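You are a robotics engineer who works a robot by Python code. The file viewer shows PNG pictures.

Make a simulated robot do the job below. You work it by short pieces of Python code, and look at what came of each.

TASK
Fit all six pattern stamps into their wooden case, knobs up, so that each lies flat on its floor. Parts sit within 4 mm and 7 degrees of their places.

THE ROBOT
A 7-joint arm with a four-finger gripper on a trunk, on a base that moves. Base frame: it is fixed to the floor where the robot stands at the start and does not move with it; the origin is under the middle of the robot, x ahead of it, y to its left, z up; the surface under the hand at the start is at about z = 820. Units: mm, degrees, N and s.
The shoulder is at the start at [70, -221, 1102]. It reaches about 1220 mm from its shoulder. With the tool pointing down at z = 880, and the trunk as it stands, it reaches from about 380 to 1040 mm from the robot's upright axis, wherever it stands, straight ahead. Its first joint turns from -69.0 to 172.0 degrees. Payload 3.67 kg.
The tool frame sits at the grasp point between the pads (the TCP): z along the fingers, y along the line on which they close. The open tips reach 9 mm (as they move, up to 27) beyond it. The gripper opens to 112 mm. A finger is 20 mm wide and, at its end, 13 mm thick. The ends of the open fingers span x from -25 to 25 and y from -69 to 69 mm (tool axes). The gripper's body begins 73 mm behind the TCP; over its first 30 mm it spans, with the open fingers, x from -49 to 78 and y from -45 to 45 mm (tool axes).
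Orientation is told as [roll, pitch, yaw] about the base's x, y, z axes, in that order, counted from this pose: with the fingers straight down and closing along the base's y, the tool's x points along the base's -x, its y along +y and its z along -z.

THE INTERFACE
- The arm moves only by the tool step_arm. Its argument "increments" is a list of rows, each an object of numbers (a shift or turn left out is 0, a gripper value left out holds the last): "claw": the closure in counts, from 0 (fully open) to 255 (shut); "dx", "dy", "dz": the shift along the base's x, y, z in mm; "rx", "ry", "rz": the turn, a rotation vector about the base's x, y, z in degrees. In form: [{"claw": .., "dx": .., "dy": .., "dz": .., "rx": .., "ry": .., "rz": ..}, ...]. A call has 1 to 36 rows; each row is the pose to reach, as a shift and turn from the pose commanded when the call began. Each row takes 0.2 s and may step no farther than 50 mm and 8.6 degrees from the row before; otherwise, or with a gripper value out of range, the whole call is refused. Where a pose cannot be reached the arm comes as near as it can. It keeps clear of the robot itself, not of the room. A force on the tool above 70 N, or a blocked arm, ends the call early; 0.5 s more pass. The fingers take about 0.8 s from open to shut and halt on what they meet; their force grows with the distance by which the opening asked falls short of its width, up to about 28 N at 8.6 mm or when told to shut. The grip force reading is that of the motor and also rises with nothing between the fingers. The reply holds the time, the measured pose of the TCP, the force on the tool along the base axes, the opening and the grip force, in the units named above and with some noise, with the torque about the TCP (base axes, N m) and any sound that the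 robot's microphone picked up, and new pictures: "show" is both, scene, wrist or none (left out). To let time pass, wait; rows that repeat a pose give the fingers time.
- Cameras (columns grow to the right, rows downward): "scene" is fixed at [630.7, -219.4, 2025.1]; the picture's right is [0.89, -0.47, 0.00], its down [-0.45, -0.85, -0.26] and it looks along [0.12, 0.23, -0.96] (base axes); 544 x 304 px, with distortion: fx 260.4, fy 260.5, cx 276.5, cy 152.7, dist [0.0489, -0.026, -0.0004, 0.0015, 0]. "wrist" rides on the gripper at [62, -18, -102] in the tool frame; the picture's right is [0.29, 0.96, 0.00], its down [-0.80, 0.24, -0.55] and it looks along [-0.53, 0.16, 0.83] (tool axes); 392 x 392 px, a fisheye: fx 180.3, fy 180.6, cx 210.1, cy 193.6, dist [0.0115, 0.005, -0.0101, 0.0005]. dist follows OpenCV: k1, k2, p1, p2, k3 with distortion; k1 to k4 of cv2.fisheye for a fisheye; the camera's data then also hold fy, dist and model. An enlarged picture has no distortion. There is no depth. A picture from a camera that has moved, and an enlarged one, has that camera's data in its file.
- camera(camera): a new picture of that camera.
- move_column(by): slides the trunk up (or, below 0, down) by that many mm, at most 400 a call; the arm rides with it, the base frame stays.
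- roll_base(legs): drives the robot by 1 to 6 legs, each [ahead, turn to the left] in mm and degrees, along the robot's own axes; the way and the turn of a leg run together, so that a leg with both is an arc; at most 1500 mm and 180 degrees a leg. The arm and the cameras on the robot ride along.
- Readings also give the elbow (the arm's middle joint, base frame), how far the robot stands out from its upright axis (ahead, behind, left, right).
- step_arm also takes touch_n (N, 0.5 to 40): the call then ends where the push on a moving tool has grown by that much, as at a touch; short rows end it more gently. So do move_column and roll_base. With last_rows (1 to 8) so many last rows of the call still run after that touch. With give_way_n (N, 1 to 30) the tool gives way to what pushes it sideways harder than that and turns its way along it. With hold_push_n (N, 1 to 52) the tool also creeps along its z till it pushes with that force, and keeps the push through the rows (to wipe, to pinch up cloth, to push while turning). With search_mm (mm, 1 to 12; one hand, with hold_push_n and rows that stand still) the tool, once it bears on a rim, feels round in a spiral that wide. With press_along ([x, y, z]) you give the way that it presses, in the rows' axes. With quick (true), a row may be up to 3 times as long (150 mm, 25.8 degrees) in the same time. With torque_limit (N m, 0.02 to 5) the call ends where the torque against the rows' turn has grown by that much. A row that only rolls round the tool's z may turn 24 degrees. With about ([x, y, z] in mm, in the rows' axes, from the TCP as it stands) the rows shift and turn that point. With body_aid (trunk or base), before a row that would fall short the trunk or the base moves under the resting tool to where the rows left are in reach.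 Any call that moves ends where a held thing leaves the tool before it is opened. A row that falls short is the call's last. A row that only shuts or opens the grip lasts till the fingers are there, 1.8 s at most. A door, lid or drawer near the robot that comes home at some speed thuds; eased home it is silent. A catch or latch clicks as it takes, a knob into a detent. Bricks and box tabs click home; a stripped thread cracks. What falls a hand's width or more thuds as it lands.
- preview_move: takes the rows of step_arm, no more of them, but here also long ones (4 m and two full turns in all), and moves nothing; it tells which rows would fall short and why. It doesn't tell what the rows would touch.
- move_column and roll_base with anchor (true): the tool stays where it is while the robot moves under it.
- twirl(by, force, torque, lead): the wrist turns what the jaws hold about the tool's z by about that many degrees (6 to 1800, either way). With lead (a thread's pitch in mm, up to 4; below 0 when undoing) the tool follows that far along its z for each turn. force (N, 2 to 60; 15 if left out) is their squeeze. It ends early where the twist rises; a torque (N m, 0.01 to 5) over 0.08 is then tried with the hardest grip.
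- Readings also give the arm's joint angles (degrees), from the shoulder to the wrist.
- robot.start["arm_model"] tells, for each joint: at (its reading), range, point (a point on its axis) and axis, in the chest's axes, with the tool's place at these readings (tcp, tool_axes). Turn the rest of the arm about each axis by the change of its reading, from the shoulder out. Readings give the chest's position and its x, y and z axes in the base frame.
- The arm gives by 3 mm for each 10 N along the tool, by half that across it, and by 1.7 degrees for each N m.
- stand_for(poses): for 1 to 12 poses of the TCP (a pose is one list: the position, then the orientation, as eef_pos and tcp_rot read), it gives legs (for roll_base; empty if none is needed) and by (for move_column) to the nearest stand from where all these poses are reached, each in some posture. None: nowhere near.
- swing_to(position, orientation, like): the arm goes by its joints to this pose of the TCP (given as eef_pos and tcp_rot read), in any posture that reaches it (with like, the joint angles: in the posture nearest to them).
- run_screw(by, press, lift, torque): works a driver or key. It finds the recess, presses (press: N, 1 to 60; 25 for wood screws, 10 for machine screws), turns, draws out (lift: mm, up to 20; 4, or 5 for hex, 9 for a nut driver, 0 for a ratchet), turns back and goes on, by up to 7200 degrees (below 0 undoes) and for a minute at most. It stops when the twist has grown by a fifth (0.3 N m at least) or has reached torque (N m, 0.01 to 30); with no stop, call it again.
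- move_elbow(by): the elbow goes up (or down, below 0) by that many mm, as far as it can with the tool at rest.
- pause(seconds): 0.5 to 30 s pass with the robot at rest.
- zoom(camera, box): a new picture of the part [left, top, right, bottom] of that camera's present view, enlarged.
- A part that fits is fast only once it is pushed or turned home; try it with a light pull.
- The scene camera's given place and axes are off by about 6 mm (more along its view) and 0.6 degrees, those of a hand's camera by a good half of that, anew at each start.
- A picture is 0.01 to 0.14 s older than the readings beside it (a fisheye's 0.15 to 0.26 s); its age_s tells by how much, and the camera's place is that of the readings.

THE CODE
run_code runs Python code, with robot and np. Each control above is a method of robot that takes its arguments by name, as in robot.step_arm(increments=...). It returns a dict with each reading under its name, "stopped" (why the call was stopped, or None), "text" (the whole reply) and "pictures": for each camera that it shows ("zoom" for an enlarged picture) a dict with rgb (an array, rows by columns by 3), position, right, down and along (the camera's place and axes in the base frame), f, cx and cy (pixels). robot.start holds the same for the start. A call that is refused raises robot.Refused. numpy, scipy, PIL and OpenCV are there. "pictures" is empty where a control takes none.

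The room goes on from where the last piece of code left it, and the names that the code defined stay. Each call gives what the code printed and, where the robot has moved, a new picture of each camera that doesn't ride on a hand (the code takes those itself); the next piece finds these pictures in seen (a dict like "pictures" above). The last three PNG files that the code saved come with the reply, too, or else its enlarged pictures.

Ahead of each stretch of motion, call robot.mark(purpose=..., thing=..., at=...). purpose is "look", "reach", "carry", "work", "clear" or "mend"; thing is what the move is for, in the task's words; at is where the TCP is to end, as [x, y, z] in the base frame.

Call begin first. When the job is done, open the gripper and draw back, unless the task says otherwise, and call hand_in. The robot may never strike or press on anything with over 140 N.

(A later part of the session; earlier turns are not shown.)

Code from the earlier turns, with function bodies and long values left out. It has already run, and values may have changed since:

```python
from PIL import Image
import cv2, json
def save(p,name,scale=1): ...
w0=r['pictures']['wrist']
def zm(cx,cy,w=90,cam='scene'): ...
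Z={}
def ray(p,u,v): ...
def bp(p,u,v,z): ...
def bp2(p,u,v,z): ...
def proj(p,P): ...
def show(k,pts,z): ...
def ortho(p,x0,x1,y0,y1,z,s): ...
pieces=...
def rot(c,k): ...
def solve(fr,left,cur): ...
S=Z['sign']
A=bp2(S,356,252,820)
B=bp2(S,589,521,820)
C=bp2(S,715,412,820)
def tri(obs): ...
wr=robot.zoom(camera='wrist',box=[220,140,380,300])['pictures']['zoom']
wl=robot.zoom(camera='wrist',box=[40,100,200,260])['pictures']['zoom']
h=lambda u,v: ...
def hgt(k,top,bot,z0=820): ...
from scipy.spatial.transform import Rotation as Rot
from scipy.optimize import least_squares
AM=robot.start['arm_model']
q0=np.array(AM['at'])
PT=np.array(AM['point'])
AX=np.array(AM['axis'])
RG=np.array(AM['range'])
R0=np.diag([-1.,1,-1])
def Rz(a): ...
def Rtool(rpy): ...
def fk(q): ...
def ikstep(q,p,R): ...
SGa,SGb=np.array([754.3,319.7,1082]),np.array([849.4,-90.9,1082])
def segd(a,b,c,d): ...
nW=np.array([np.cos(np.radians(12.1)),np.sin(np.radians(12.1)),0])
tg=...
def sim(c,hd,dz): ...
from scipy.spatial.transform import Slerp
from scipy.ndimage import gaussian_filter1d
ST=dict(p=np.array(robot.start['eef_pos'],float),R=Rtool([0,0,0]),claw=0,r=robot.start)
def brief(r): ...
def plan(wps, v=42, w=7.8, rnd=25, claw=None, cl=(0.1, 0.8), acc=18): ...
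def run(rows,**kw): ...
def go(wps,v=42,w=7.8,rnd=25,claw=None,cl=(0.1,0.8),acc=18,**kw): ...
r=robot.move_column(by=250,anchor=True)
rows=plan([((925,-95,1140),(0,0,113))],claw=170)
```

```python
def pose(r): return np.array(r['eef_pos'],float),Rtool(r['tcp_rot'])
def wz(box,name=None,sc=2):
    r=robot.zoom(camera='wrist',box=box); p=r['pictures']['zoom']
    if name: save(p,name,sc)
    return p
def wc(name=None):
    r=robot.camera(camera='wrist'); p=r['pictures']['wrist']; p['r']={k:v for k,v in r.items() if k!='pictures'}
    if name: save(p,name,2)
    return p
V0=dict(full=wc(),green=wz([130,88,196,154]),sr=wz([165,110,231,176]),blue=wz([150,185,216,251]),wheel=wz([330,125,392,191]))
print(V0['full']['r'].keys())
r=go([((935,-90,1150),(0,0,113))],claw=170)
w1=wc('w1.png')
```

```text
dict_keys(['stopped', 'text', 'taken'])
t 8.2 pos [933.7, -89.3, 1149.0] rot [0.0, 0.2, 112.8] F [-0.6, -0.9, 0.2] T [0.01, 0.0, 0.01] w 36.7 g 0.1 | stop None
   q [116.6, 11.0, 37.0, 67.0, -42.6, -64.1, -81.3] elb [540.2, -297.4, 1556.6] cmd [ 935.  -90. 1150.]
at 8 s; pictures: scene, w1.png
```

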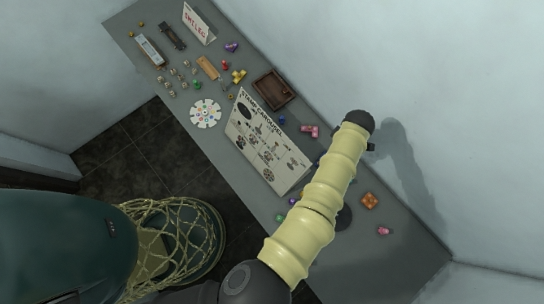

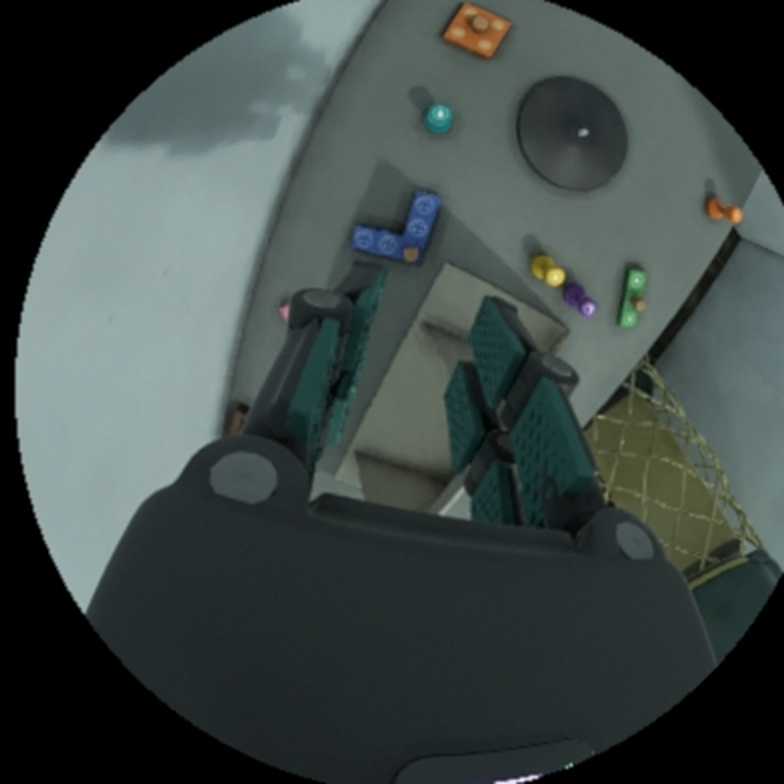

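```python
V1=dict(full=w1,blue=wz([165,80,231,146],'a.png'),fing=wz([135,120,315,280],'b.png'),orange=wz([205,0,271,66]),green=wz([280,115,346,181]),wall=wz([100,60,200,230],'c.png'))
for k in V1: print(k,{a:v for a,v in V1[k].items() if a not in('rgb','r')})
```

```text
full {'position': array([ 976.8, -138.6, 1252.2]), 'right': array([-0.8, -0.6,  0. ]), 'down': array([-0.5,  0.6,  0.6]), 'along': array([-0.4,  0.4, -0.8]), 'f': 180.3, 'cx': 210.1, 'cy': 193.6, 'fy': 180.6, 'dist': array([ 0.,  0., -0.,  0.]), 'model': 'fisheye', 'age_s': 0.195}
blue {'position': array([ 976.8, -138.6, 1252.2]), 'right': array([-0.8, -0.6,  0. ]), 'down': array([-0.5,  0.6,  0.6]), 'along': array([-0.4,  0.4, -0.8]), 'f': 832.1, 'cx': 262.7, 'cy': 616.5, 'age_s': 0.195}
fing {'position': array([ 976.8, -138.6, 1252.2]), 'right': array([-0.8, -0.6,  0. ]), 'down': array([-0.5,  0.6,  0.6]), 'along': array([-0.4,  0.4, -0.8]), 'f': 327.5, 'cx': 157.0, 'cy': 179.3, 'age_s': 0.195}
orange {'position': array([ 976.8, -138.6, 1252.2]), 'right': array([-0.8, -0.6,  0. ]), 'down': array([-0.5,  0.6,  0.6]), 'along': array([-0.4,  0.4, -0.8]), 'f': 349.2, 'cx': 95.8, 'cy': 687.6, 'age_s': 0.195}
green {'position': array([ 976.8, -138.6, 1252.2]), 'right': array([-0.8, -0.6,  0. ]), 'down': array([-0.5,  0.6,  0.6]), 'along': array([-0.4,  0.4, -0.8]), 'f': 647.0, 'cx': -264.3, 'cy': 409.1, 'age_s': 0.195}
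wall {'position': array([ 976.8, -138.6, 1252.2]), 'right': array([-0.8, -0.6,  0. ]), 'down': array([-0.5,  0.6,  0.6]), 'along': array([-0.4,  0.4, -0.8]), 'f': 297.7, 'cx': 337.4, 'cy': 322.4, 'age_s': 0.195}
at 8 s; pictures: a.png, b.png, c.png
```

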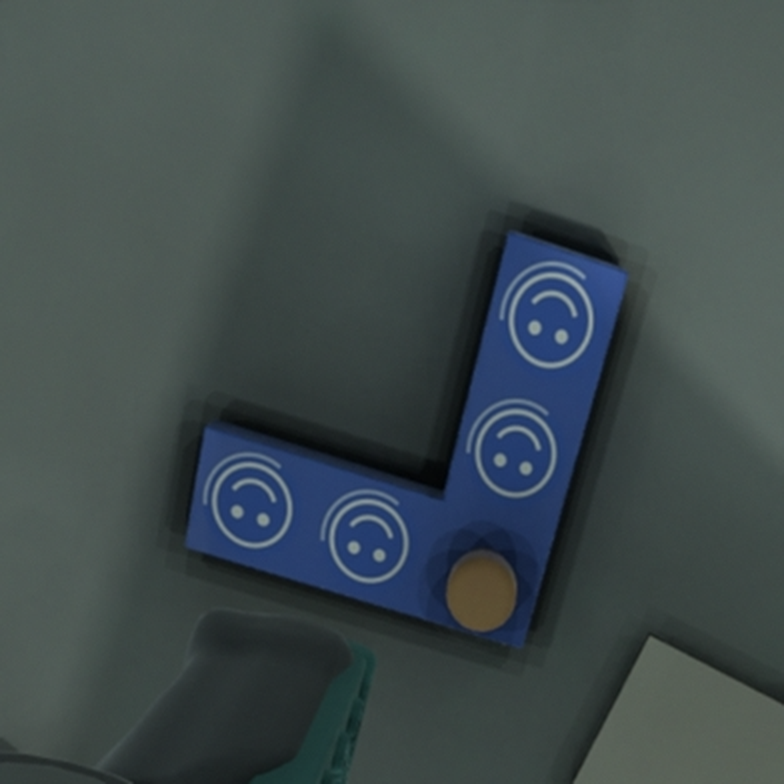

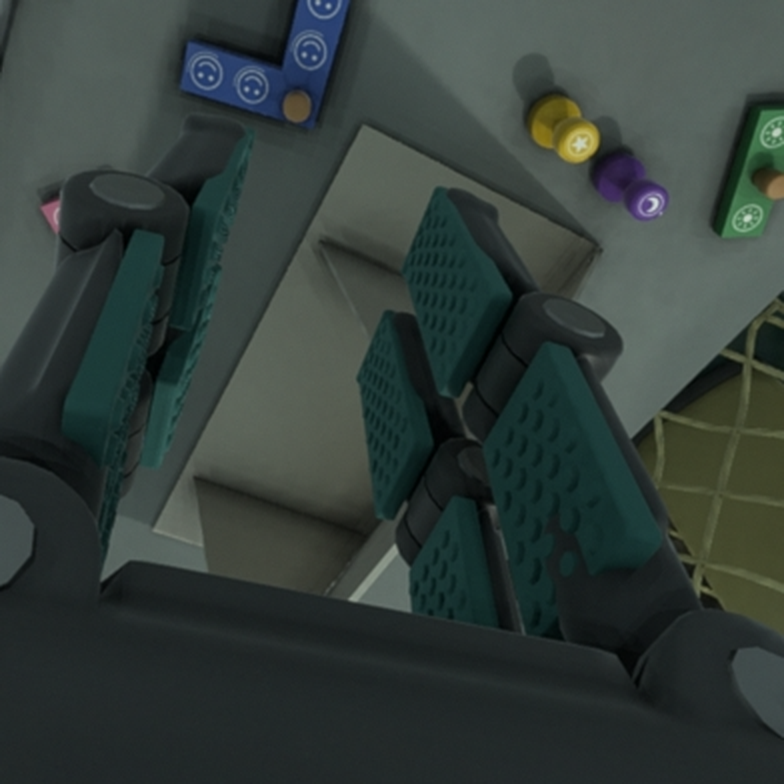

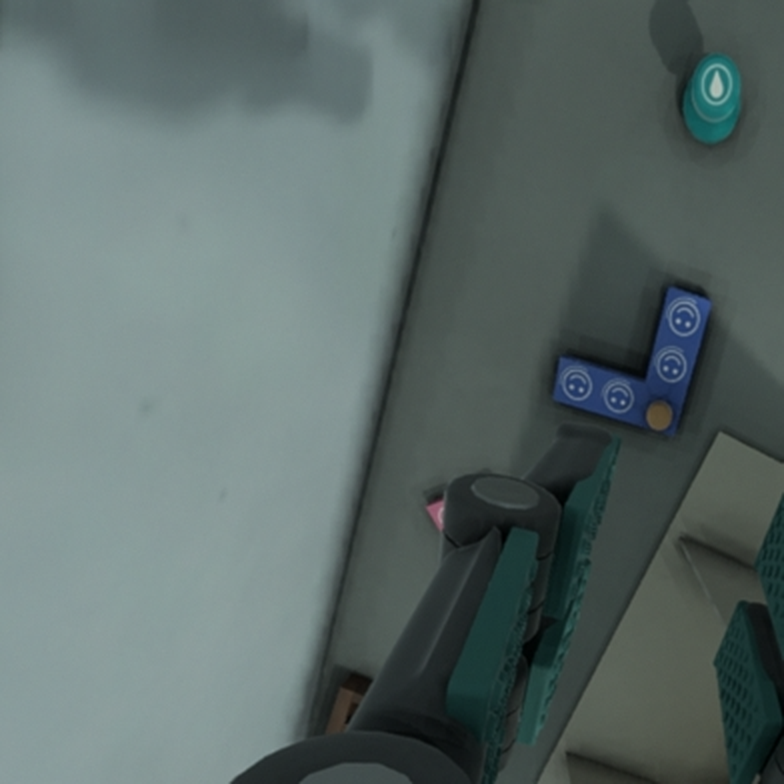

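```python
np.set_printoptions(precision=2,suppress=True)
p_,R_=pose(r)
def totool(p,pp,RR):
    q=dict(p); q['position']=RR.T@(p['position']-pp)
    for k in('right','down','along'): q[k]=RR.T@p[k]
    return q
ft=totool(V1['fing'],p_,R_); print({k:ft[k].round(4).tolist() for k in('position','right','down','along')})
def bpy(p,u,v,y):
    d=ray(p,*h(u,v)); return p['position']+d*(y-p['position'][1])/d[1]
for uv in [(437,187),(403,268),(447,392),(497,305),(386,311),(358,378),(382,516),(420,445)]: print(uv,bpy(ft,*uv,18.35))
for z in (822,832,842):
    P=np.array([bp2(V1['blue'],u,v,z) for u,v in [(208,423),(187,546),(524,648),(627,272),(510,231),(444,497)]]); print(z,P[:,:2].tolist().__repr__()[:0],P[:,:2].round(1).tolist(),np.linalg.norm(np.diff(P,axis=0),axis=1))
print([bp2(V1['blue'],481,594,z) for z in(850,856)],[bp2(V1['blue'],u,v,832) for u,v in[(252,504),(369,540),(516,454),(551,321)]])
print('sign foot',bp2(V1['blue'],651,634,822), bp2(V1['fing'],600,246,822))
for u,v in [(476,5),(420,240),(360,510),(320,670)]: q=bp2(V1['wall'],u,v,820); print('wall',q,q@nW)
print('tri knob',tri([(Z['bl'],*h(509,278)),(V1['blue'],*h(481,594))]))
```

```text
{'position': [62.5096, -20.6278, -102.9824], 'right': [0.2895, 0.9573, 0.0003], 'down': [-0.7972, 0.2412, -0.5534], 'along': [-0.5298, 0.1599, 0.833]}
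(437, 187) [24.87 18.35 35.39]
(403, 268) [ 4.63 18.35 35.71]
(447, 392) [  8.02  18.35 -17.16]
(497, 305) [ 25.78  18.35 -18.77]
(386, 311) [-6.94 18.35 35.04]
(358, 378) [-27.72  18.35  35.19]
(382, 516) [-22.61  18.35 -16.68]
(420, 445) [ -3.74  18.35 -17.26]
822  [[998.1, -48.0], [986.9, -22.0], [908.4, -55.7], [942.8, -133.6], [968.0, -123.0], [945.6, -70.6]] [28.28 85.47 85.17 27.35 56.98]
832  [[997.6, -50.1], [986.7, -24.7], [910.0, -57.7], [943.6, -133.7], [968.2, -123.3], [946.3, -72.2]] [27.62 83.48 83.19 26.72 55.66]
842  [[997.1, -52.2], [986.5, -27.5], [911.6, -59.6], [944.4, -133.9], [968.4, -123.7], [947.0, -73.8]] [26.96 81.5  81.21 26.08 54.33]
[array([928.22, -64.13, 850.  ]), array([928.95, -65.24, 856.  ])] [array([980.07, -42.27, 832.  ]), array([954.18, -53.4 , 832.  ]), array([939.18, -90.06, 832.  ]), array([ 950.36, -115.9 ,  832.  ])]
sign foot [886.08 -78.61 822.  ] [ 701.21 -122.57  822.  ]
wall [1121.67 -155.11  820.  ] 1064.2342735464822
wall [1098.55  -45.96  820.  ] 1064.5133943254248
wall [1056.56  138.33  820.  ] 1062.080879688971
wall [1022.55  303.5   820.  ] 1063.4552361474425
tri knob (array([928.92, -68.31, 858.55]), [np.float64(2.585057730691424), np.float64(2.585057730691423)])
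at 8 s; pictures: none, as the robot has not moved
```

```python
rr=robot.camera(camera='wrist'); print(rr['text'],rr['taken'],rr['pictures']['wrist']['position'])
r=robot.roll_base(legs=[[0,60],[210,-26]],anchor=True); print(r['text'])
ST['r']=r
```

```text
taken  [ 976.8 -138.6 1252.2]
t: 21.9
eef_pos: [933.6, -96.5, 1147.9]
tcp_rot: [0.2, 0.0, 112.6]
contact_force: [1.1, 0.4, -0.1]
ft_torque: [-0.02, 0.01, 0.02]
width: 36.7
grasp_force: 0.0
joint angles: [160.7, 33.6, -31.1, 112.3, -28.1, -36.0, -98.1]
elbow: [630.1, -154.9, 1741.8]
trunk travel left (down, up): [-800.0, 40.0]
robot x, y, heading: [146.6, 151.5, 33.2]
stands out: [592.0, 280.0, 300.0, 730.0]
chest position: [144.7, 151.2, 1351.9]
chest axes: [[0.8366, 0.5478, -0.0002], [-0.5478, 0.8366, 0.0007], [0.0005, -0.0005, 1.0]]
at 22 s; pictures: scene
```

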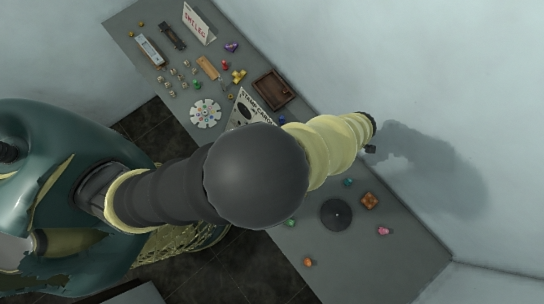

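```python
ST['p'],ST['R']=pose(r)
V2=dict(full=wc(),blue=wz([165,80,231,146],'a.png'),green=wz([280,115,346,181],'b.png'),orange=wz([205,0,271,66],'c.png'))
ft=totool(V2['full'],*pose(r)); print({k:ft[k].round(4).tolist() for k in('position','right','down','along')})
print({a:v for a,v in V2['blue'].items() if a!='rgb'})
print(robot.preview_move(increments=plan([((934,-82,930),(0,0,113))]))['text'])
```

```text
{'position': [61.7625, -19.2076, -103.1677], 'right': [0.2883, 0.9575, 0.0023], 'down': [-0.7977, 0.2416, -0.5527], 'along': [-0.5297, 0.1574, 0.8334]}
{'position': array([ 975.4, -146. , 1251. ]), 'right': array([-0.77, -0.63,  0.  ]), 'down': array([-0.53,  0.64,  0.55]), 'along': array([-0.35,  0.43, -0.83]), 'f': 832.1, 'cx': 262.7, 'cy': 616.5, 'age_s': 0.19}
every row is in reach
at 22 s; pictures: scene, a.png, b.png, c.png
```

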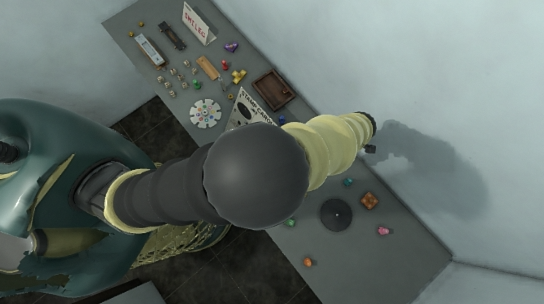

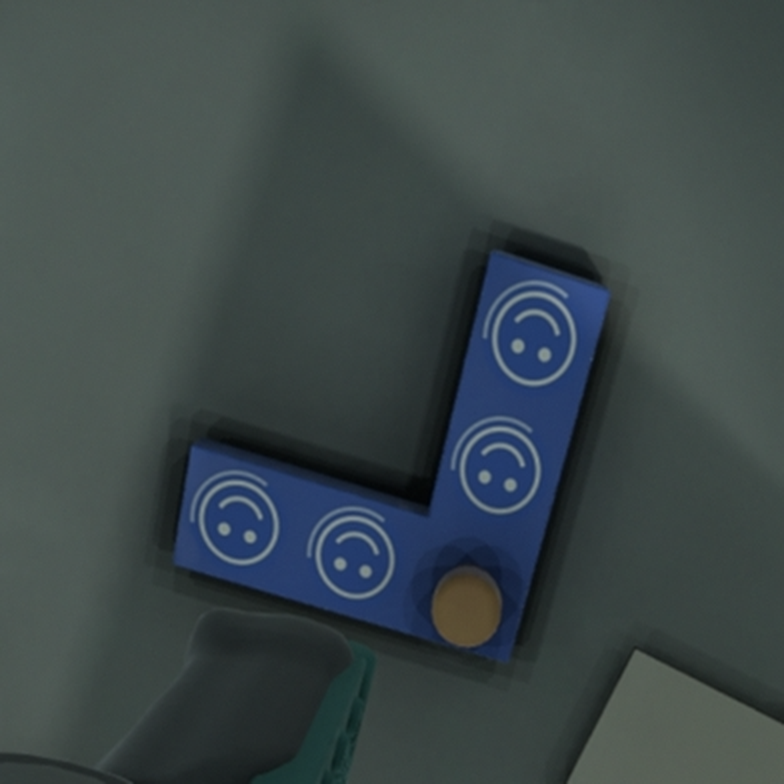

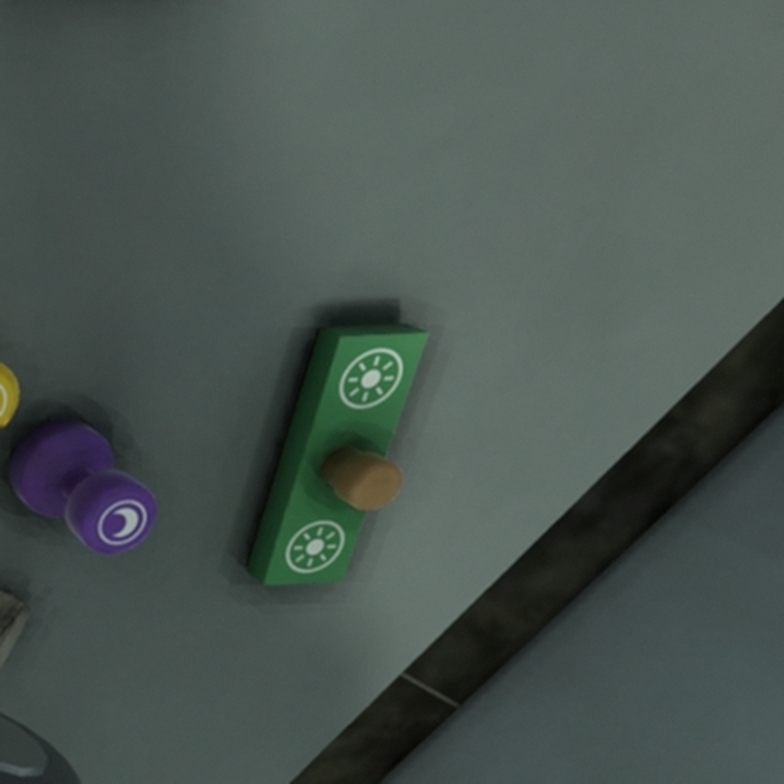

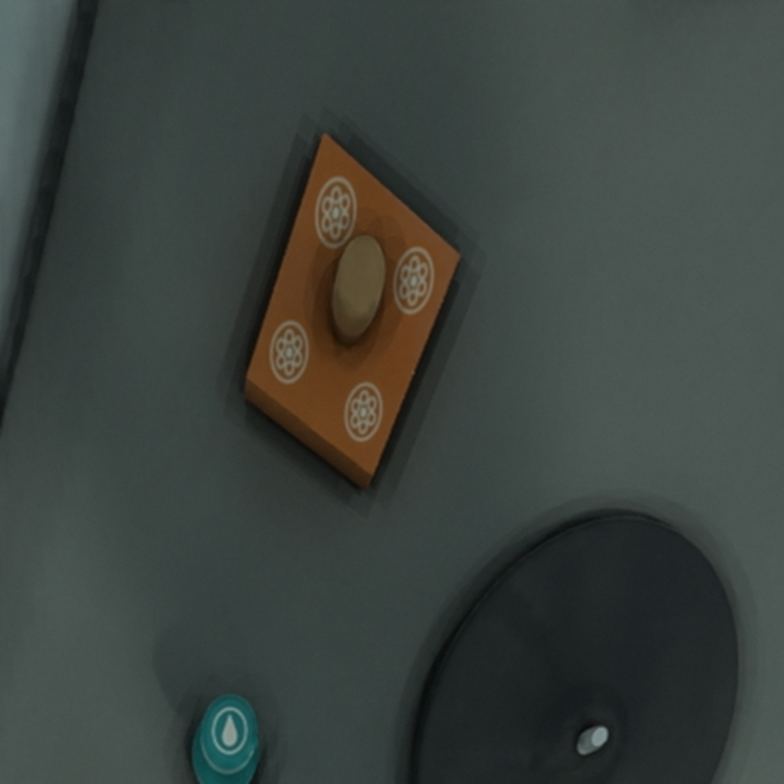

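```python
print(np.array([bp2(V2['blue'],u,v,832)[:2] for u,v in [(193,440),(174,564),(510,662),(610,290),(493,250),(430,514)]]))
print(bp2(V2['blue'],467,610,854))
G=V2['green']
c=(bp2(G,371,378,832)+bp2(G,315,547,832))/2; print('green centre',c,np.linalg.norm(bp2(G,371,378,832)-bp2(G,315,547,832)))
for z in (850,852,854,856): print(z,bp2(G,376,484,z), np.linalg.norm(bp2(G,376,458,z)-bp2(G,376,510,z)))
print([bp2(G,265,584,832),bp2(G,248,568,820),bp2(G,248,568,818)])
O=V2['orange']; pts=np.array([bp2(O,u,v,832) for u,v in [(336,212),(413,280),(363,412),(289,352)]]); print(pts.mean(0),np.linalg.norm(np.diff(pts,axis=0),axis=1))
print([bp2(O,u,v,820)@nW for u,v in [(76,20),(94,20)]])
```

```text
[[ 996.3   -51.64]
 [ 985.02  -26.02]
 [ 908.65  -59.08]
 [ 941.98 -135.01]
 [ 966.59 -124.63]
 [ 944.58  -73.55]]
[927.12 -66.44 854.  ]
green centre [ 665.37 -220.48  832.  ] 56.556650111553
850 [ 664.84 -220.95  850.  ] 18.157684294611844
852 [ 666.39 -220.58  852.  ] 18.067122278179845
854 [ 667.94 -220.2   854.  ] 17.97656026174795
856 [ 669.49 -219.83  856.  ] 17.885998245315925
[array([ 647.52, -181.09,  832.  ]), array([ 648.25, -181.67,  820.  ]), array([ 646.73, -181.83,  818.  ])]
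[1044.04 -319.68  832.  ] [31.8  32.22 31.95]
[np.float64(1066.2025237107384), np.float64(1061.0273859063734)]
at 22 s; pictures: none, as the robot has not moved
```

```python
def crop(p,u,v,s=30,k=8,g=1.0):
    a=p['rgb'].astype(np.float32)
    M=np.array([[1/k,0,u-s],[0,1/k,v-s]]); o=cv2.warpAffine(a,M,(2*s*k,2*s*k),flags=cv2.INTER_CUBIC|cv2.WARP_INVERSE_MAP)
    return np.clip(o*g,0,255).astype(np.uint8)
C=Z['case']
t=[crop(C,u,v,28,8,2.2) for u,v in [(160,115),(273,42),(350,160),(286,268)]]
Image.fromarray(np.vstack([np.hstack(t[:2]),np.hstack(t[2:])])).save('a.png')
```

```text
at 22 s; pictures: a.png
```

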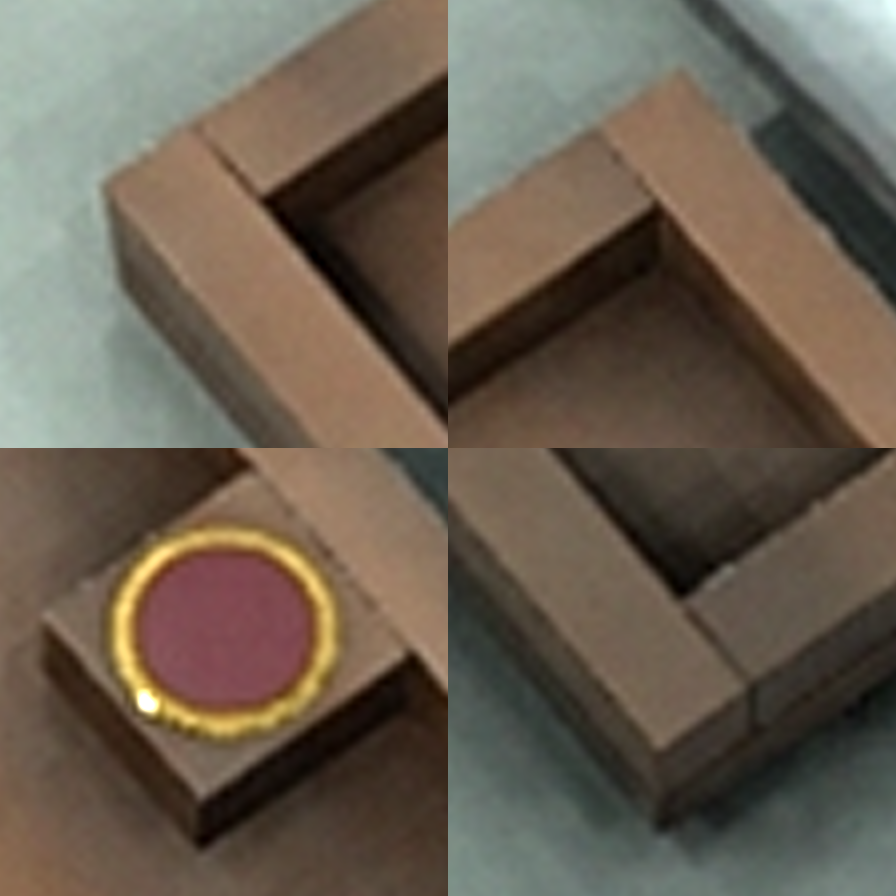

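```python
def cpx(c,x,y): return (c[0]-28+(x%448)/8,c[1]-28+(y%448)/8)
def hgt2(p,top,bot,ztop):
    P=bp(p,*top,ztop); zs=np.arange(ztop-40,ztop,.1)
    e=[np.linalg.norm(bp(p,*bot,z)[:2]-P[:2]) for z in zs]; i=np.argmin(e); return round(ztop-zs[i],1),round(e[i],2)
print('outer',hgt2(C,cpx((160,115),104,190),cpx((160,115),120,288),840))
print('inner',hgt2(C,cpx((273,42),657,205),cpx((273,42),661,265),840))
print('block',hgt2(C,cpx((350,160),198,795),cpx((350,160),198,848),840))
print('outer2',hgt2(C,cpx((286,268),657,752),cpx((286,268),660,830),840),'wall',hgt2(C,cpx((286,268),750,686),cpx((286,268),752,736),840))
for c,x,y in [((160,115),268,198),((273,42),657,205),((286,268),684,602),((350,160),45,610),((350,160),198,795),((350,160),412,648),((350,160),257,465)]: print(bp(C,*cpx(c,x,y),839))
kn=np.array([927.3,-66.8]); psi=113
tx=np.array([np.cos(np.radians(180+psi)),np.sin(np.radians(180+psi))])
tgt=kn+15*tx; print(tgt)
r=go([((tgt[0]+4,tgt[1]-8,1000),(0,0,psi)),((tgt[0],tgt[1],905),(0,0,psi))],touch_n=None) if False else go([((tgt[0]+3,tgt[1]-6,1020),(0,0,psi)),((tgt[0],tgt[1],915),(0,0,psi))])
el=np.array(r['elbow']); print('forearm axis to sign top',segd(el,pose(r)[0]+[0,0,221],SGa,SGb))
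V3=dict(full=wc('a.png'),blue=wz([150,50,270,170],'b.png'),r=r)
```

```text
outer (np.float64(20.0), np.float64(0.19))
inner (np.float64(11.4), np.float64(0.23))
block (np.float64(11.5), np.float64(0.33))
outer2 (np.float64(19.3), np.float64(0.13)) wall (np.float64(12.2), np.float64(0.18))
[851.34 441.41 839.  ]
[961.51 460.96 839.  ]
[879.55 274.36 839.  ]
[954.14 344.72 839.  ]
[958.19 318.54 839.  ]
[985.9  323.06 839.  ]
[981.66 349.24 839.  ]
[933.16 -80.61]
t 24.5 pos [934.3, -81.9, 915.7] rot [-0.2, -0.1, 113.2] F [-0.4, 0.4, -0.1] T [0.0, -0.01, -0.02] w 36.7 g 0.0 | stop None
   q [132.9, 40.6, -21.0, 107.4, -32.0, -16.3, -93.2] elb [770.9, -121.5, 1590.0] cmd [933.16 -80.61 915.  ]
forearm axis to sign top 101.39575928015925
at 25 s; pictures: scene, a.png, b.png
```

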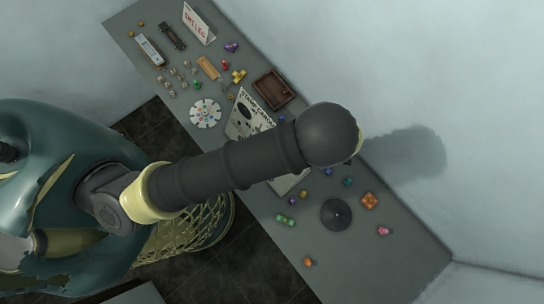

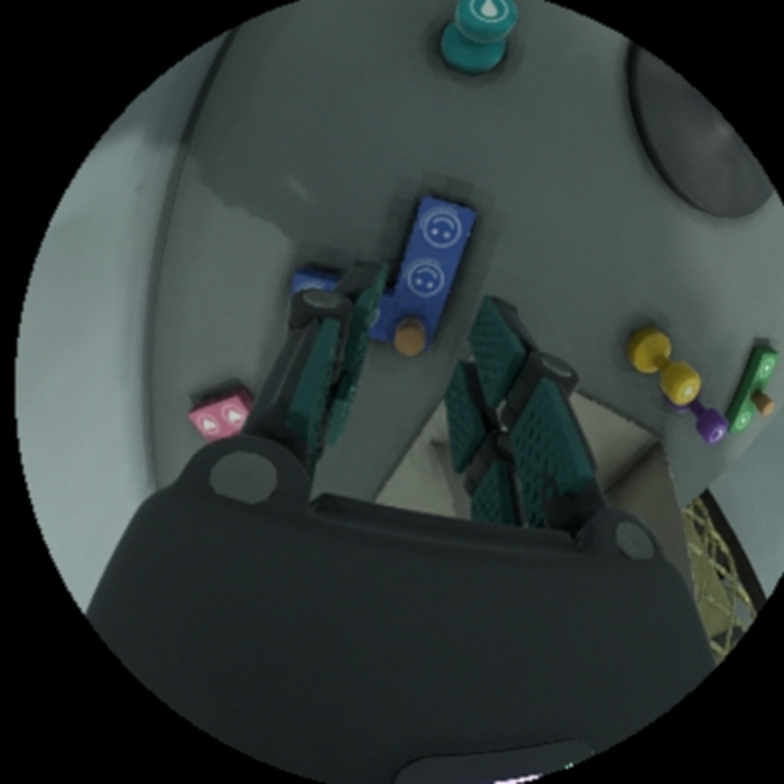

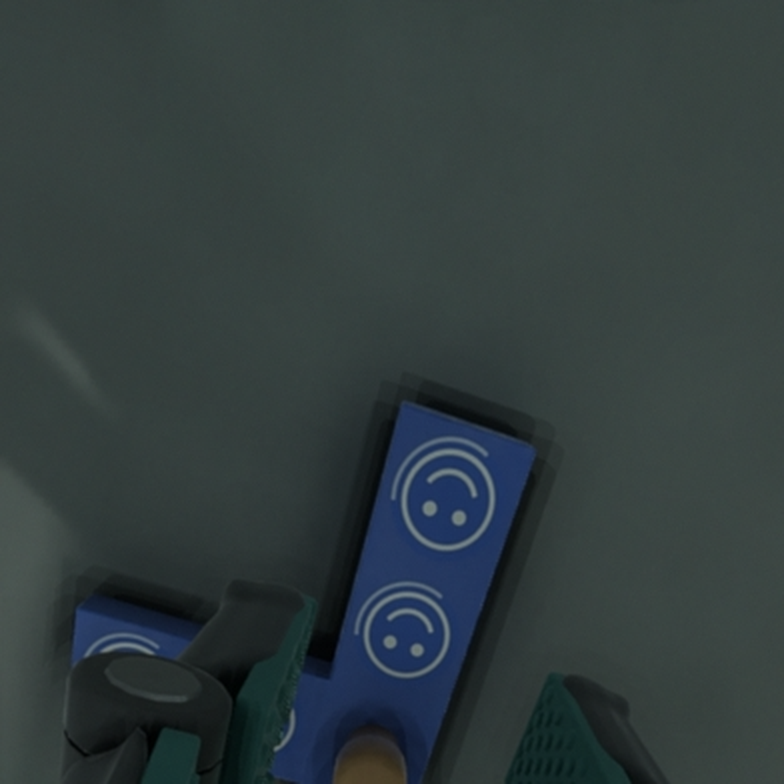

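```python
from scipy.ndimage import map_coordinates, gaussian_filter
PITCH=28.0
def outline(cells,g=0.5,pitch=None):
    pitch=pitch or PITCH; cs=set(cells); E={}
    for a,b in cs:
        if (a,b-1) not in cs: E[(2*a-1,2*b-1)]=(2*a+1,2*b-1)
        if (a+1,b) not in cs: E[(2*a+1,2*b-1)]=(2*a+1,2*b+1)
        if (a,b+1) not in cs: E[(2*a+1,2*b+1)]=(2*a-1,2*b+1)
        if (a-1,b) not in cs: E[(2*a-1,2*b+1)]=(2*a-1,2*b-1)
    s=min(E); L_=[s]
    while E[L_[-1]]!=s: L_.append(E[L_[-1]])
    P=np.array(L_,float); out=[]
    for i in range(len(P)):
        d0=P[i]-P[i-1]; d1=P[(i+1)%len(P)]-P[i]
        if abs(d0[0]*d1[1]-d0[1]*d1[0])>1e-6:
            n0=np.array([-d0[1],d0[0]])/2; n1=np.array([-d1[1],d1[0]])/2
            out.append(P[i]/2*pitch+g*(n0+n1))
    return np.array(out)
def T3(x,P):  # x: X,Y,Z,yaw,(rx,ry)
    R=Rz(x[3])
    if len(x)>4: R=Rot.from_rotvec(np.radians([x[4],x[5],0])).as_matrix()@R
    return np.asarray(P,float)@R.T+np.asarray(x[:3])
def edgepts(p,A,B,win=1.5,step=1.0,trim=1.5,thr=0.02):
    A=np.array(A,float);B=np.array(B,float); L_=np.linalg.norm(B-A); d=(B-A)/L_; n=np.array([-d[1],d[0],0])
    if '_lg' not in p: p['_lg']=gaussian_filter(np.log(p['rgb'].astype(float)+25),(0.7,0.7,0))
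    lg=p['_lg']; H,W=lg.shape[:2]; out=[]; o=np.linspace(-win,win,int(win*2/0.05)+1)
    for s in np.arange(trim,L_-trim+1e-6,step):
        prof=0; ok=True
        for ds in (-.4,0,.4):
            uv=proj(p,A+d*(s+ds)+o[:,None]*n)
            if uv.min()<1 or uv[:,0].max()>W-2 or uv[:,1].max()>H-2: ok=False;break
            prof=prof+np.stack([map_coordinates(lg[...,c],[uv[:,1],uv[:,0]],order=1) for c in range(3)],1)/3
        if not ok: continue
        uv=proj(p,A+d*s+o[:,None]*n); pp=np.linalg.norm(uv[-1]-uv[0])/(len(o)-1)
        g=np.linalg.norm(gaussian_filter1d(prof,max(1,0.6/pp),axis=0,order=1,mode='nearest'),axis=1)/pp
        i=np.argmax(g)
        if 2<i<len(o)-3 and g[i]>thr: out.append((uv[i,0],uv[i,1],s,o[i],g[i]))
    return np.array(out).reshape(-1,5)
def linres(p,A,B,uv):
    a,b=proj(p,[A,B]); d=(b-a)/np.linalg.norm(b-a); return (uv[:,0]-a[0])*d[1]-(uv[:,1]-a[1])*d[0]
def polysegs(P,z=0): return [(np.r_[P[i],z],np.r_[P[(i+1)%len(P)],z]) for i in range(len(P))]
def fit(views,segfun,x0,free,wins=(2.5,1.0,0.7),use=None,thr=0.02,verbose=True):
    x=np.array(x0,float); free=list(free)
    for win in wins:
        obs=[]
        for vi,p in enumerate(views):
            for si,(A,B) in enumerate(segfun(x)):
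                if use is not None and use[vi] is not None and si not in use[vi]: continue
                e=edgepts(p,A,B,win,thr=thr)
                if len(e): obs.append((vi,si,e))
        def f(y):
            xx=x.copy(); xx[free]=y; sg=segfun(xx)
            return np.concatenate([linres(views[vi],*sg[si],e) for vi,si,e in obs])
        s=least_squares(f,x[free],loss='cauchy',f_scale=0.4); x[free]=s.x
    if verbose:
        sg=segfun(x); print('fit',x,'| px res:',' '.join('%d.%d:n%d %+.1f'%(vi,si,len(e),np.median(linres(views[vi],*sg[si],e))) for vi,si,e in obs))
    return x,obs
def overlay(p,seglists,name=None,sc=2,gain=1.4,obs=None):
    im=cv2.resize(np.clip(p['rgb']*gain,0,255).astype(np.uint8),None,fx=sc,fy=sc,interpolation=cv2.INTER_CUBIC)
    cols=[(255,255,0),(0,255,255),(255,80,255),(255,255,255),(0,255,0),(255,128,0),(255,0,0)]
    for k,segs in enumerate(seglists):
        for A,B in segs:
            n=max(2,int(np.linalg.norm(np.array(B)-A)/2)); uv=(proj(p,np.linspace(A,B,n))+.5)*sc-.5
            for u,v in uv:
                if 0<=u<im.shape[1] and 0<=v<im.shape[0]: cv2.circle(im,(int(u*16),int(v*16)),14,cols[k%7],-1,cv2.LINE_AA,4)
    if name: Image.fromarray(im).save(name)
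    return im
def psegs(name,x,g=0.5,pitch=None,z=0): return [(T3(x,A),T3(x,B)) for A,B in polysegs(outline(pieces[name]['cells'],g,pitch),z)]
print(outline(pieces['blue']['cells']))
V3['b2']=wz([140,88,245,193])
sf=lambda x:psegs('blue',x[:4],x[4],x[5])
xa,_=fit([V1['blue']],sf,[927.5,-65,832,-66.5,.5,28],[0,1,3,4,5])
xb,_=fit([V2['blue']],sf,[926.3,-66.3,832,-66.5,.5,28],[0,1,3,4,5])
xc,_=fit([V3['b2']],sf,[926.3,-66.3,832,-66.5,.5,28],[0,1,3,4,5],wins=(4,2,1,.7))
xs,_=fit([Z['bl']],sf,[931,-71,832,-67.3,.5,28],[0,1,3,4,5],wins=(4,2,1,1))
overlay(V3['b2'],[sf(xc)],'a.png'); overlay(V2['blue'],[sf(xb)],'b.png')
```

```text
[[-13.5 -13.5]
 [ 69.5 -13.5]
 [ 69.5  13.5]
 [ 13.5  13.5]
 [ 13.5  69.5]
 [-13.5  69.5]]
fit [928.19 -64.44 832.   -66.51   0.41  28.28] | px res: 0.0:n81 -0.1 0.1:n25 -0.3 0.2:n54 -0.3 0.3:n54 +0.2 0.4:n25 +0.3 0.5:n81 +0.1
fit [926.68 -65.79 832.   -66.55   0.44  28.21] | px res: 0.0:n81 -0.0 0.1:n25 -0.4 0.2:n54 -0.2 0.3:n54 +0.2 0.4:n25 +0.4 0.5:n81 +0.0
fit [927.34 -63.38 832.   -66.66   0.33  28.64] | px res: 0.0:n82 -0.1 0.1:n25 -0.1 0.2:n55 -0.1 0.3:n46 +0.3 0.4:n24 +2.3 0.5:n41 +0.9
fit [931.15 -69.78 832.   -66.95   0.33  28.02] | px res: 0.0:n81 +0.1 0.1:n25 +0.0 0.2:n54 +0.1 0.3:n54 -0.1 0.4:n25 +0.0 0.5:n81 -0.1
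at 25 s; pictures: a.png, b.png
```

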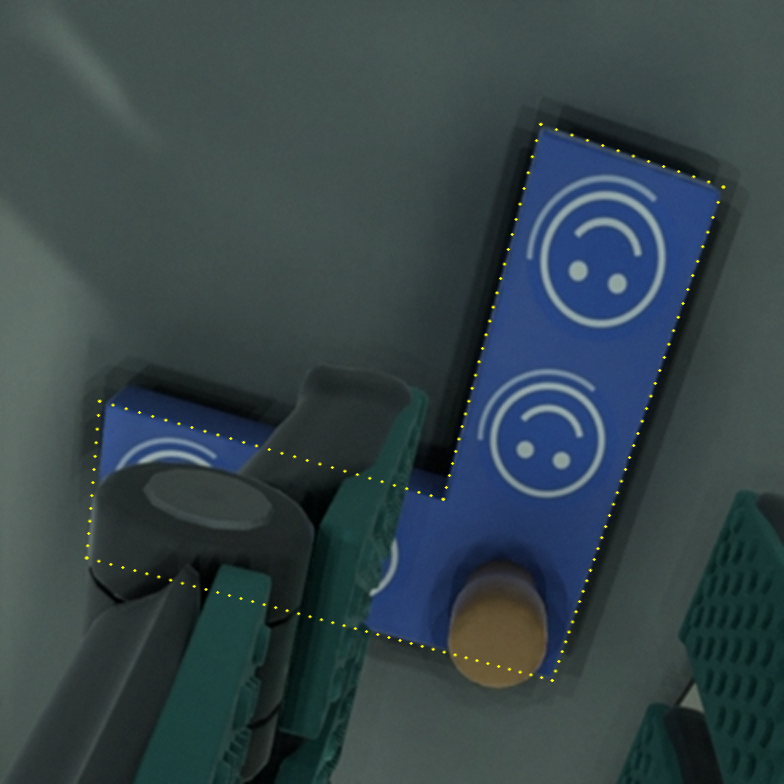

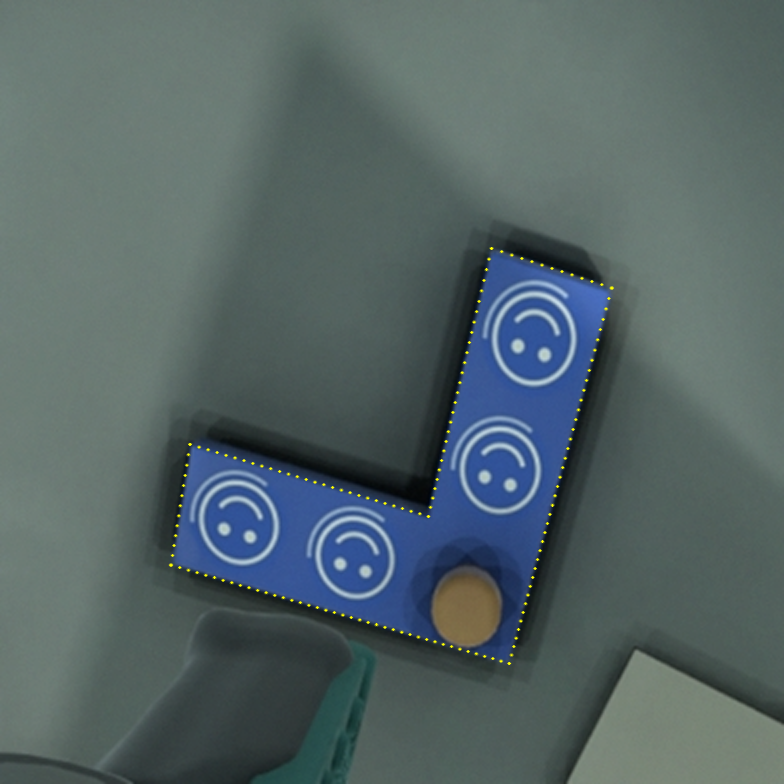

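```python
def edgepts(p,A,B,win=1.5,step=1.0,trim=1.5,thr=1.0):
    A=np.array(A,float);B=np.array(B,float); L_=np.linalg.norm(B-A); d=(B-A)/L_; n=np.array([-d[1],d[0],0])
    if '_li' not in p: p['_li']=gaussian_filter(p['rgb'].astype(float),(0.7,0.7,0))
    lg=p['_li']; H,W=lg.shape[:2]; out=[]; o=np.linspace(-win,win,int(win*2/0.04)+1)
    for s in np.arange(trim,L_-trim+1e-6,step):
        prof=0; ok=True
        for ds in (-.4,0,.4):
            uv=proj(p,A+d*(s+ds)+o[:,None]*n)
            if uv.min()<1 or uv[:,0].max()>W-2 or uv[:,1].max()>H-2: ok=False;break
            if 'mask' in p and ds==0 and p['mask'][uv[:,1].astype(int),uv[:,0].astype(int)].any(): ok=False;break
            prof=prof+np.stack([map_coordinates(lg[...,c],[uv[:,1],uv[:,0]],order=1) for c in range(3)],1)/3
        if not ok: continue
        uv=proj(p,A+d*s+o[:,None]*n); pp=np.linalg.norm(uv[-1]-uv[0])/(len(o)-1)
        g=np.linalg.norm(gaussian_filter1d(prof,max(1,0.6/pp),axis=0,order=1,mode='nearest'),axis=1)/pp
        i=np.argmax(g)
        if 2<i<len(o)-3 and g[i]>thr: out.append((uv[i,0],uv[i,1],s,o[i],g[i]))
    return np.array(out).reshape(-1,5)
fit.__defaults__=((2.5,1.0,0.7),None,1.0,True)
def ring(p,C,r0,win=1.2):
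    # bright ring in the horizontal plane through C: returns centre, radius
    a=gaussian_filter(p['rgb'].astype(float).min(2),0.6); C=np.array(C,float); H,W=a.shape
    for w_ in (win*1.6,win,win*.7):
        pts=[]; o=np.linspace(-w_,w_,61)
        for t in np.radians(np.arange(0,360,4)):
            e=np.array([np.cos(t),np.sin(t),0]); P=C+(r0+o)[:,None]*e; uv=proj(p,P)
            if uv.min()<1 or uv[:,0].max()>W-2 or uv[:,1].max()>H-2: continue
            v=gaussian_filter1d(map_coordinates(a,[uv[:,1],uv[:,0]],order=1),0.2/(o[1]-o[0])); i=np.argmax(v)
            if 1<i<59 and v[i]-max(v[:i].min(),v[i:].min())>6: pts.append(P[i,:2])
        pts=np.array(pts)
        if len(pts)<15: return None
        s=least_squares(lambda y:np.linalg.norm(pts-y[:2],axis=1)-y[2],[C[0],C[1],r0],loss='cauchy',f_scale=.1); C[:2]=s.x[:2]; r0=s.x[2]
    return C,r0,len(pts),np.median(np.abs(s.fun))
def facing(p,segs):
    return [np.dot(p['position'][:2]-A[:2],[B[1]-A[1],-(B[0]-A[0])])>0 for A,B in segs]
for nm,p,x in [('V1',V1['blue'],xa),('V2',V2['blue'],xb),('V3',V3['b2'],xc),('S',Z['bl'],xs)]:
    fc=facing(p,sf(x)); use=[i for i in range(6) if not fc[i]]
    x2,_=fit([p],sf,x,[0,1,3,4,5],wins=(1,.7),use=[use])
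    cs=[]
    for c in [(2,0),(1,0),(0,1),(0,2)]:
        q=ring(p,T3(x[:4],[c[0]*x[5],c[1]*x[5],0]),9.0)
        if q is not None and q[2]>60: cs.append(q[0]); print('   ',c,Rz(-x2[3])@(q[0]-x2[:3]),'r %.2f n%d e%.2f'%q[1:])
    print(nm,[round(np.linalg.norm(a-b),2) for i,a in enumerate(cs) for b in cs[i+1:]],p['position'])
for z in (850,855): print(bp2(V3['b2'],497,639,z),np.linalg.norm(bp2(V3['b2'],449,639,z)-bp2(V3['b2'],546,639,z)))
ft=totool(V3['full'],*pose(V3['r'])); print({k:ft[k].round(4).tolist() for k in('position','right','down','along')})
```

```text
fit [958.43 -76.37 832.   -66.76 -34.05   5.17] | px res: 0.0:n81 -0.0 0.4:n25 +0.0 0.5:n81 +0.0
    (2, 0) [ 33.24 -22.9    0.  ] r 8.81 n90 e0.00
    (1, 0) [  5.08 -22.9    0.  ] r 8.81 n90 e0.00
    (0, 1) [-23.05   5.23   0.  ] r 8.80 n90 e0.00
    (0, 2) [-23.05  33.37   0.  ] r 8.80 n90 e0.00
V1 [np.float64(28.15), np.float64(62.92), np.float64(79.59), np.float64(39.79), np.float64(62.92), np.float64(28.14)] [ 976.8 -138.6 1252.2]
fit [926.87 -65.7  832.   -66.8    0.27  27.93] | px res: 0.0:n81 +0.0 0.2:n53 -0.0 0.4:n25 +0.0 0.5:n81 +0.0
    (2, 0) [55.87 -0.01  0.  ] r 8.77 n90 e0.00
    (1, 0) [27.84 -0.01  0.  ] r 8.77 n90 e0.00
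    (0, 1) [-0.18 28.01  0.  ] r 8.76 n90 e0.00
    (0, 2) [-0.18 56.02  0.  ] r 8.76 n90 e0.00
V2 [np.float64(28.03), np.float64(62.66), np.float64(79.25), np.float64(39.62), np.float64(62.65), np.float64(28.01)] [ 975.4 -146.  1251. ]
fit [365.02 160.49 832.   -66.73 642.46 456.52] | px res: 0.0:n83 +0.0 0.4:n41 +0.2 0.5:n41 -0.0
    (2, 0) [484.62 427.98   0.  ] r 8.91 n90 e0.00
    (1, 0) [456.18 428.02   0.  ] r 8.90 n90 e0.00
V3 [np.float64(28.44)] [ 976.2 -130.2 1018.5]
fit [931.09 -69.81 832.   -67.02   0.28  28.  ] | px res: 0.1:n25 +0.0 0.2:n54 +0.0 0.4:n25 +0.0 0.5:n81 +0.0
    (2, 0) [56.12  0.24  0.  ] r 8.78 n90 e0.05
    (1, 0) [28.04  0.21  0.  ] r 8.78 n90 e0.06
    (0, 1) [-0.1  28.26  0.  ] r 8.75 n90 e0.06
    (0, 2) [-0.16 56.31  0.  ] r 8.80 n90 e0.06
S [np.float64(28.08), np.float64(62.81), np.float64(79.45), np.float64(39.73), np.float64(62.79), np.float64(28.05)] [ 630.7 -219.4 2025.1]
[927.36 -63.26 850.  ] 16.0150326100832
[928.81 -65.25 855.  ] 15.539809090496131
{'position': [60.7209, -19.8435, -102.8375], 'right': [0.2862, 0.9581, -0.0034], 'down': [-0.7984, 0.2365, -0.5538], 'along': [-0.5298, 0.1612, 0.8327]}
at 25 s; pictures: none, as the robot has not moved
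```

```python
V3['pr']=wz([215,140,275,200]); V3['pl']=wz([150,120,210,180]); V3['pr2']=wz([210,175,270,235])
for k,n in [('pr','a.png'),('pl','b.png'),('pr2','c.png')]: overlay(V3[k],[],n,gain=2.2)
```

```text
at 25 s; pictures: a.png, b.png, c.png
```

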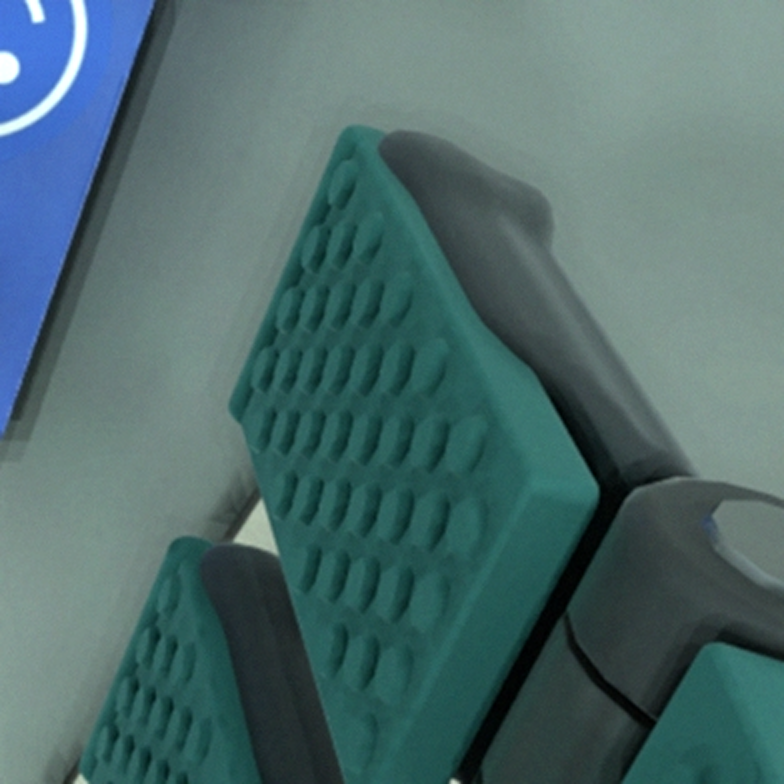

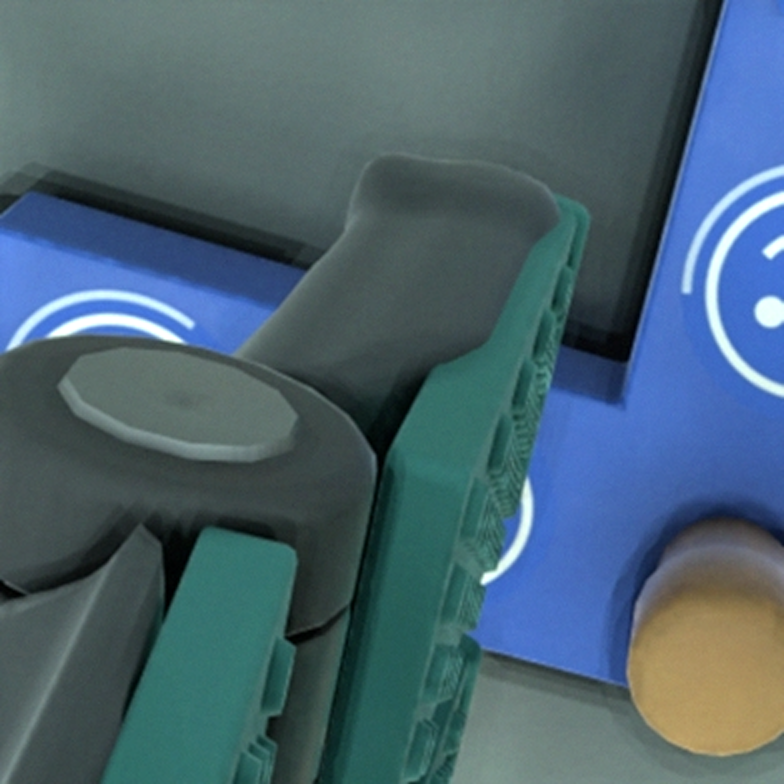

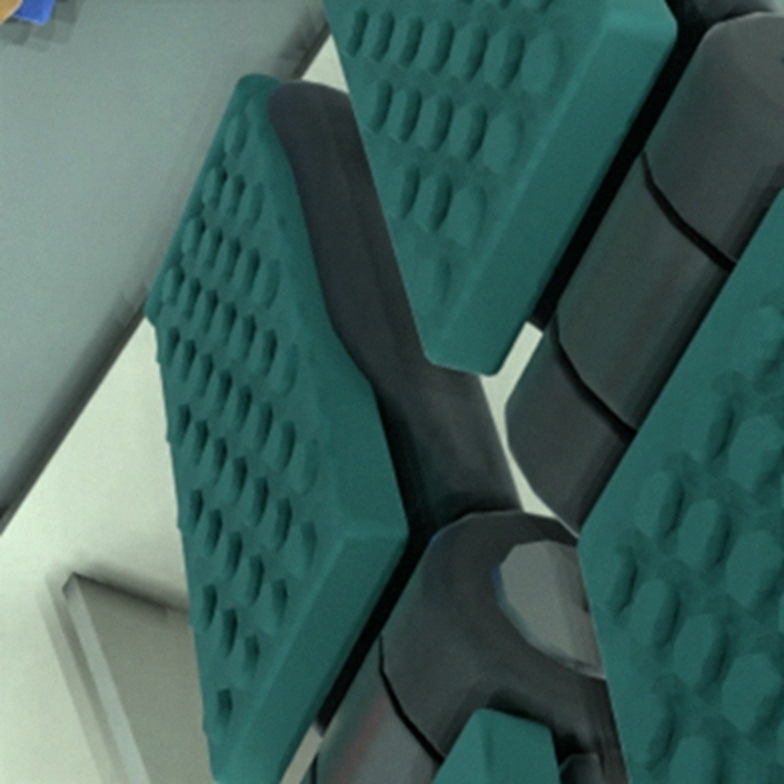

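```python
# camera axes in tool frame (mean of readings)
Rct=np.array([[0.2882,0.9576,0.0],[-0.7976,0.2401,-0.5535],[-0.5299,0.1596,0.8329]]).T
U,_,Vt=np.linalg.svd(Rct); Rct=U@Vt
def intool(p,c):
    q={k:v for k,v in p.items()}; q['position']=np.array(c,float); q['right'],q['down'],q['along']=Rct.T; return q
obsP=[('pr',(345,124),(1,1,1)),('pr',(228,413),(0,1,1)),('pr2',(240,72),(-0.0001,1,1)),('pr2',(144,317),(-1,1,1)),('pl',(591,209),(1,-1,1)),
      ('pr',(530,490),(1,1,0)),('pr2',(428,362),(0,1,0)),('pr2',(344,533),(-0.0001,1,0)),('pl',(468,485),(1,-1,0))]
def fpad(y):
    c=y[:3]; xo,xi,hw,zb,hwb=y[3:]; res=[]
    for k,uv,(a,b,t) in obsP:
        X=xo*a if abs(a)==1 else (xi if a==0 else -xi)
        res+=list(proj(intool(V3[k],c),[X,b*(hw if t else hwb),26.5 if t else zb])[0]-h(*uv))
    res.append((hw-18.35-0.7)*3); res.append((xo-25)*3)
    return res
s=least_squares(fpad,[62,-18,-102,25,5,18.35,-15,18.35]); print(s.x,np.round(s.fun,1))
```

```text
[  60.64  -17.48 -103.96   25.07    5.28   18.96  -18.8    20.41] [-1.1  1.5 -0.4 -2.6 -0.6  3.7 -0.2 -3.3 -2.7  2.   1.  -4.7  0.1  4.2
  1.1 -0.5  1.4  0.  -0.3  0.2]
at 25 s; pictures: none, as the robot has not moved
```

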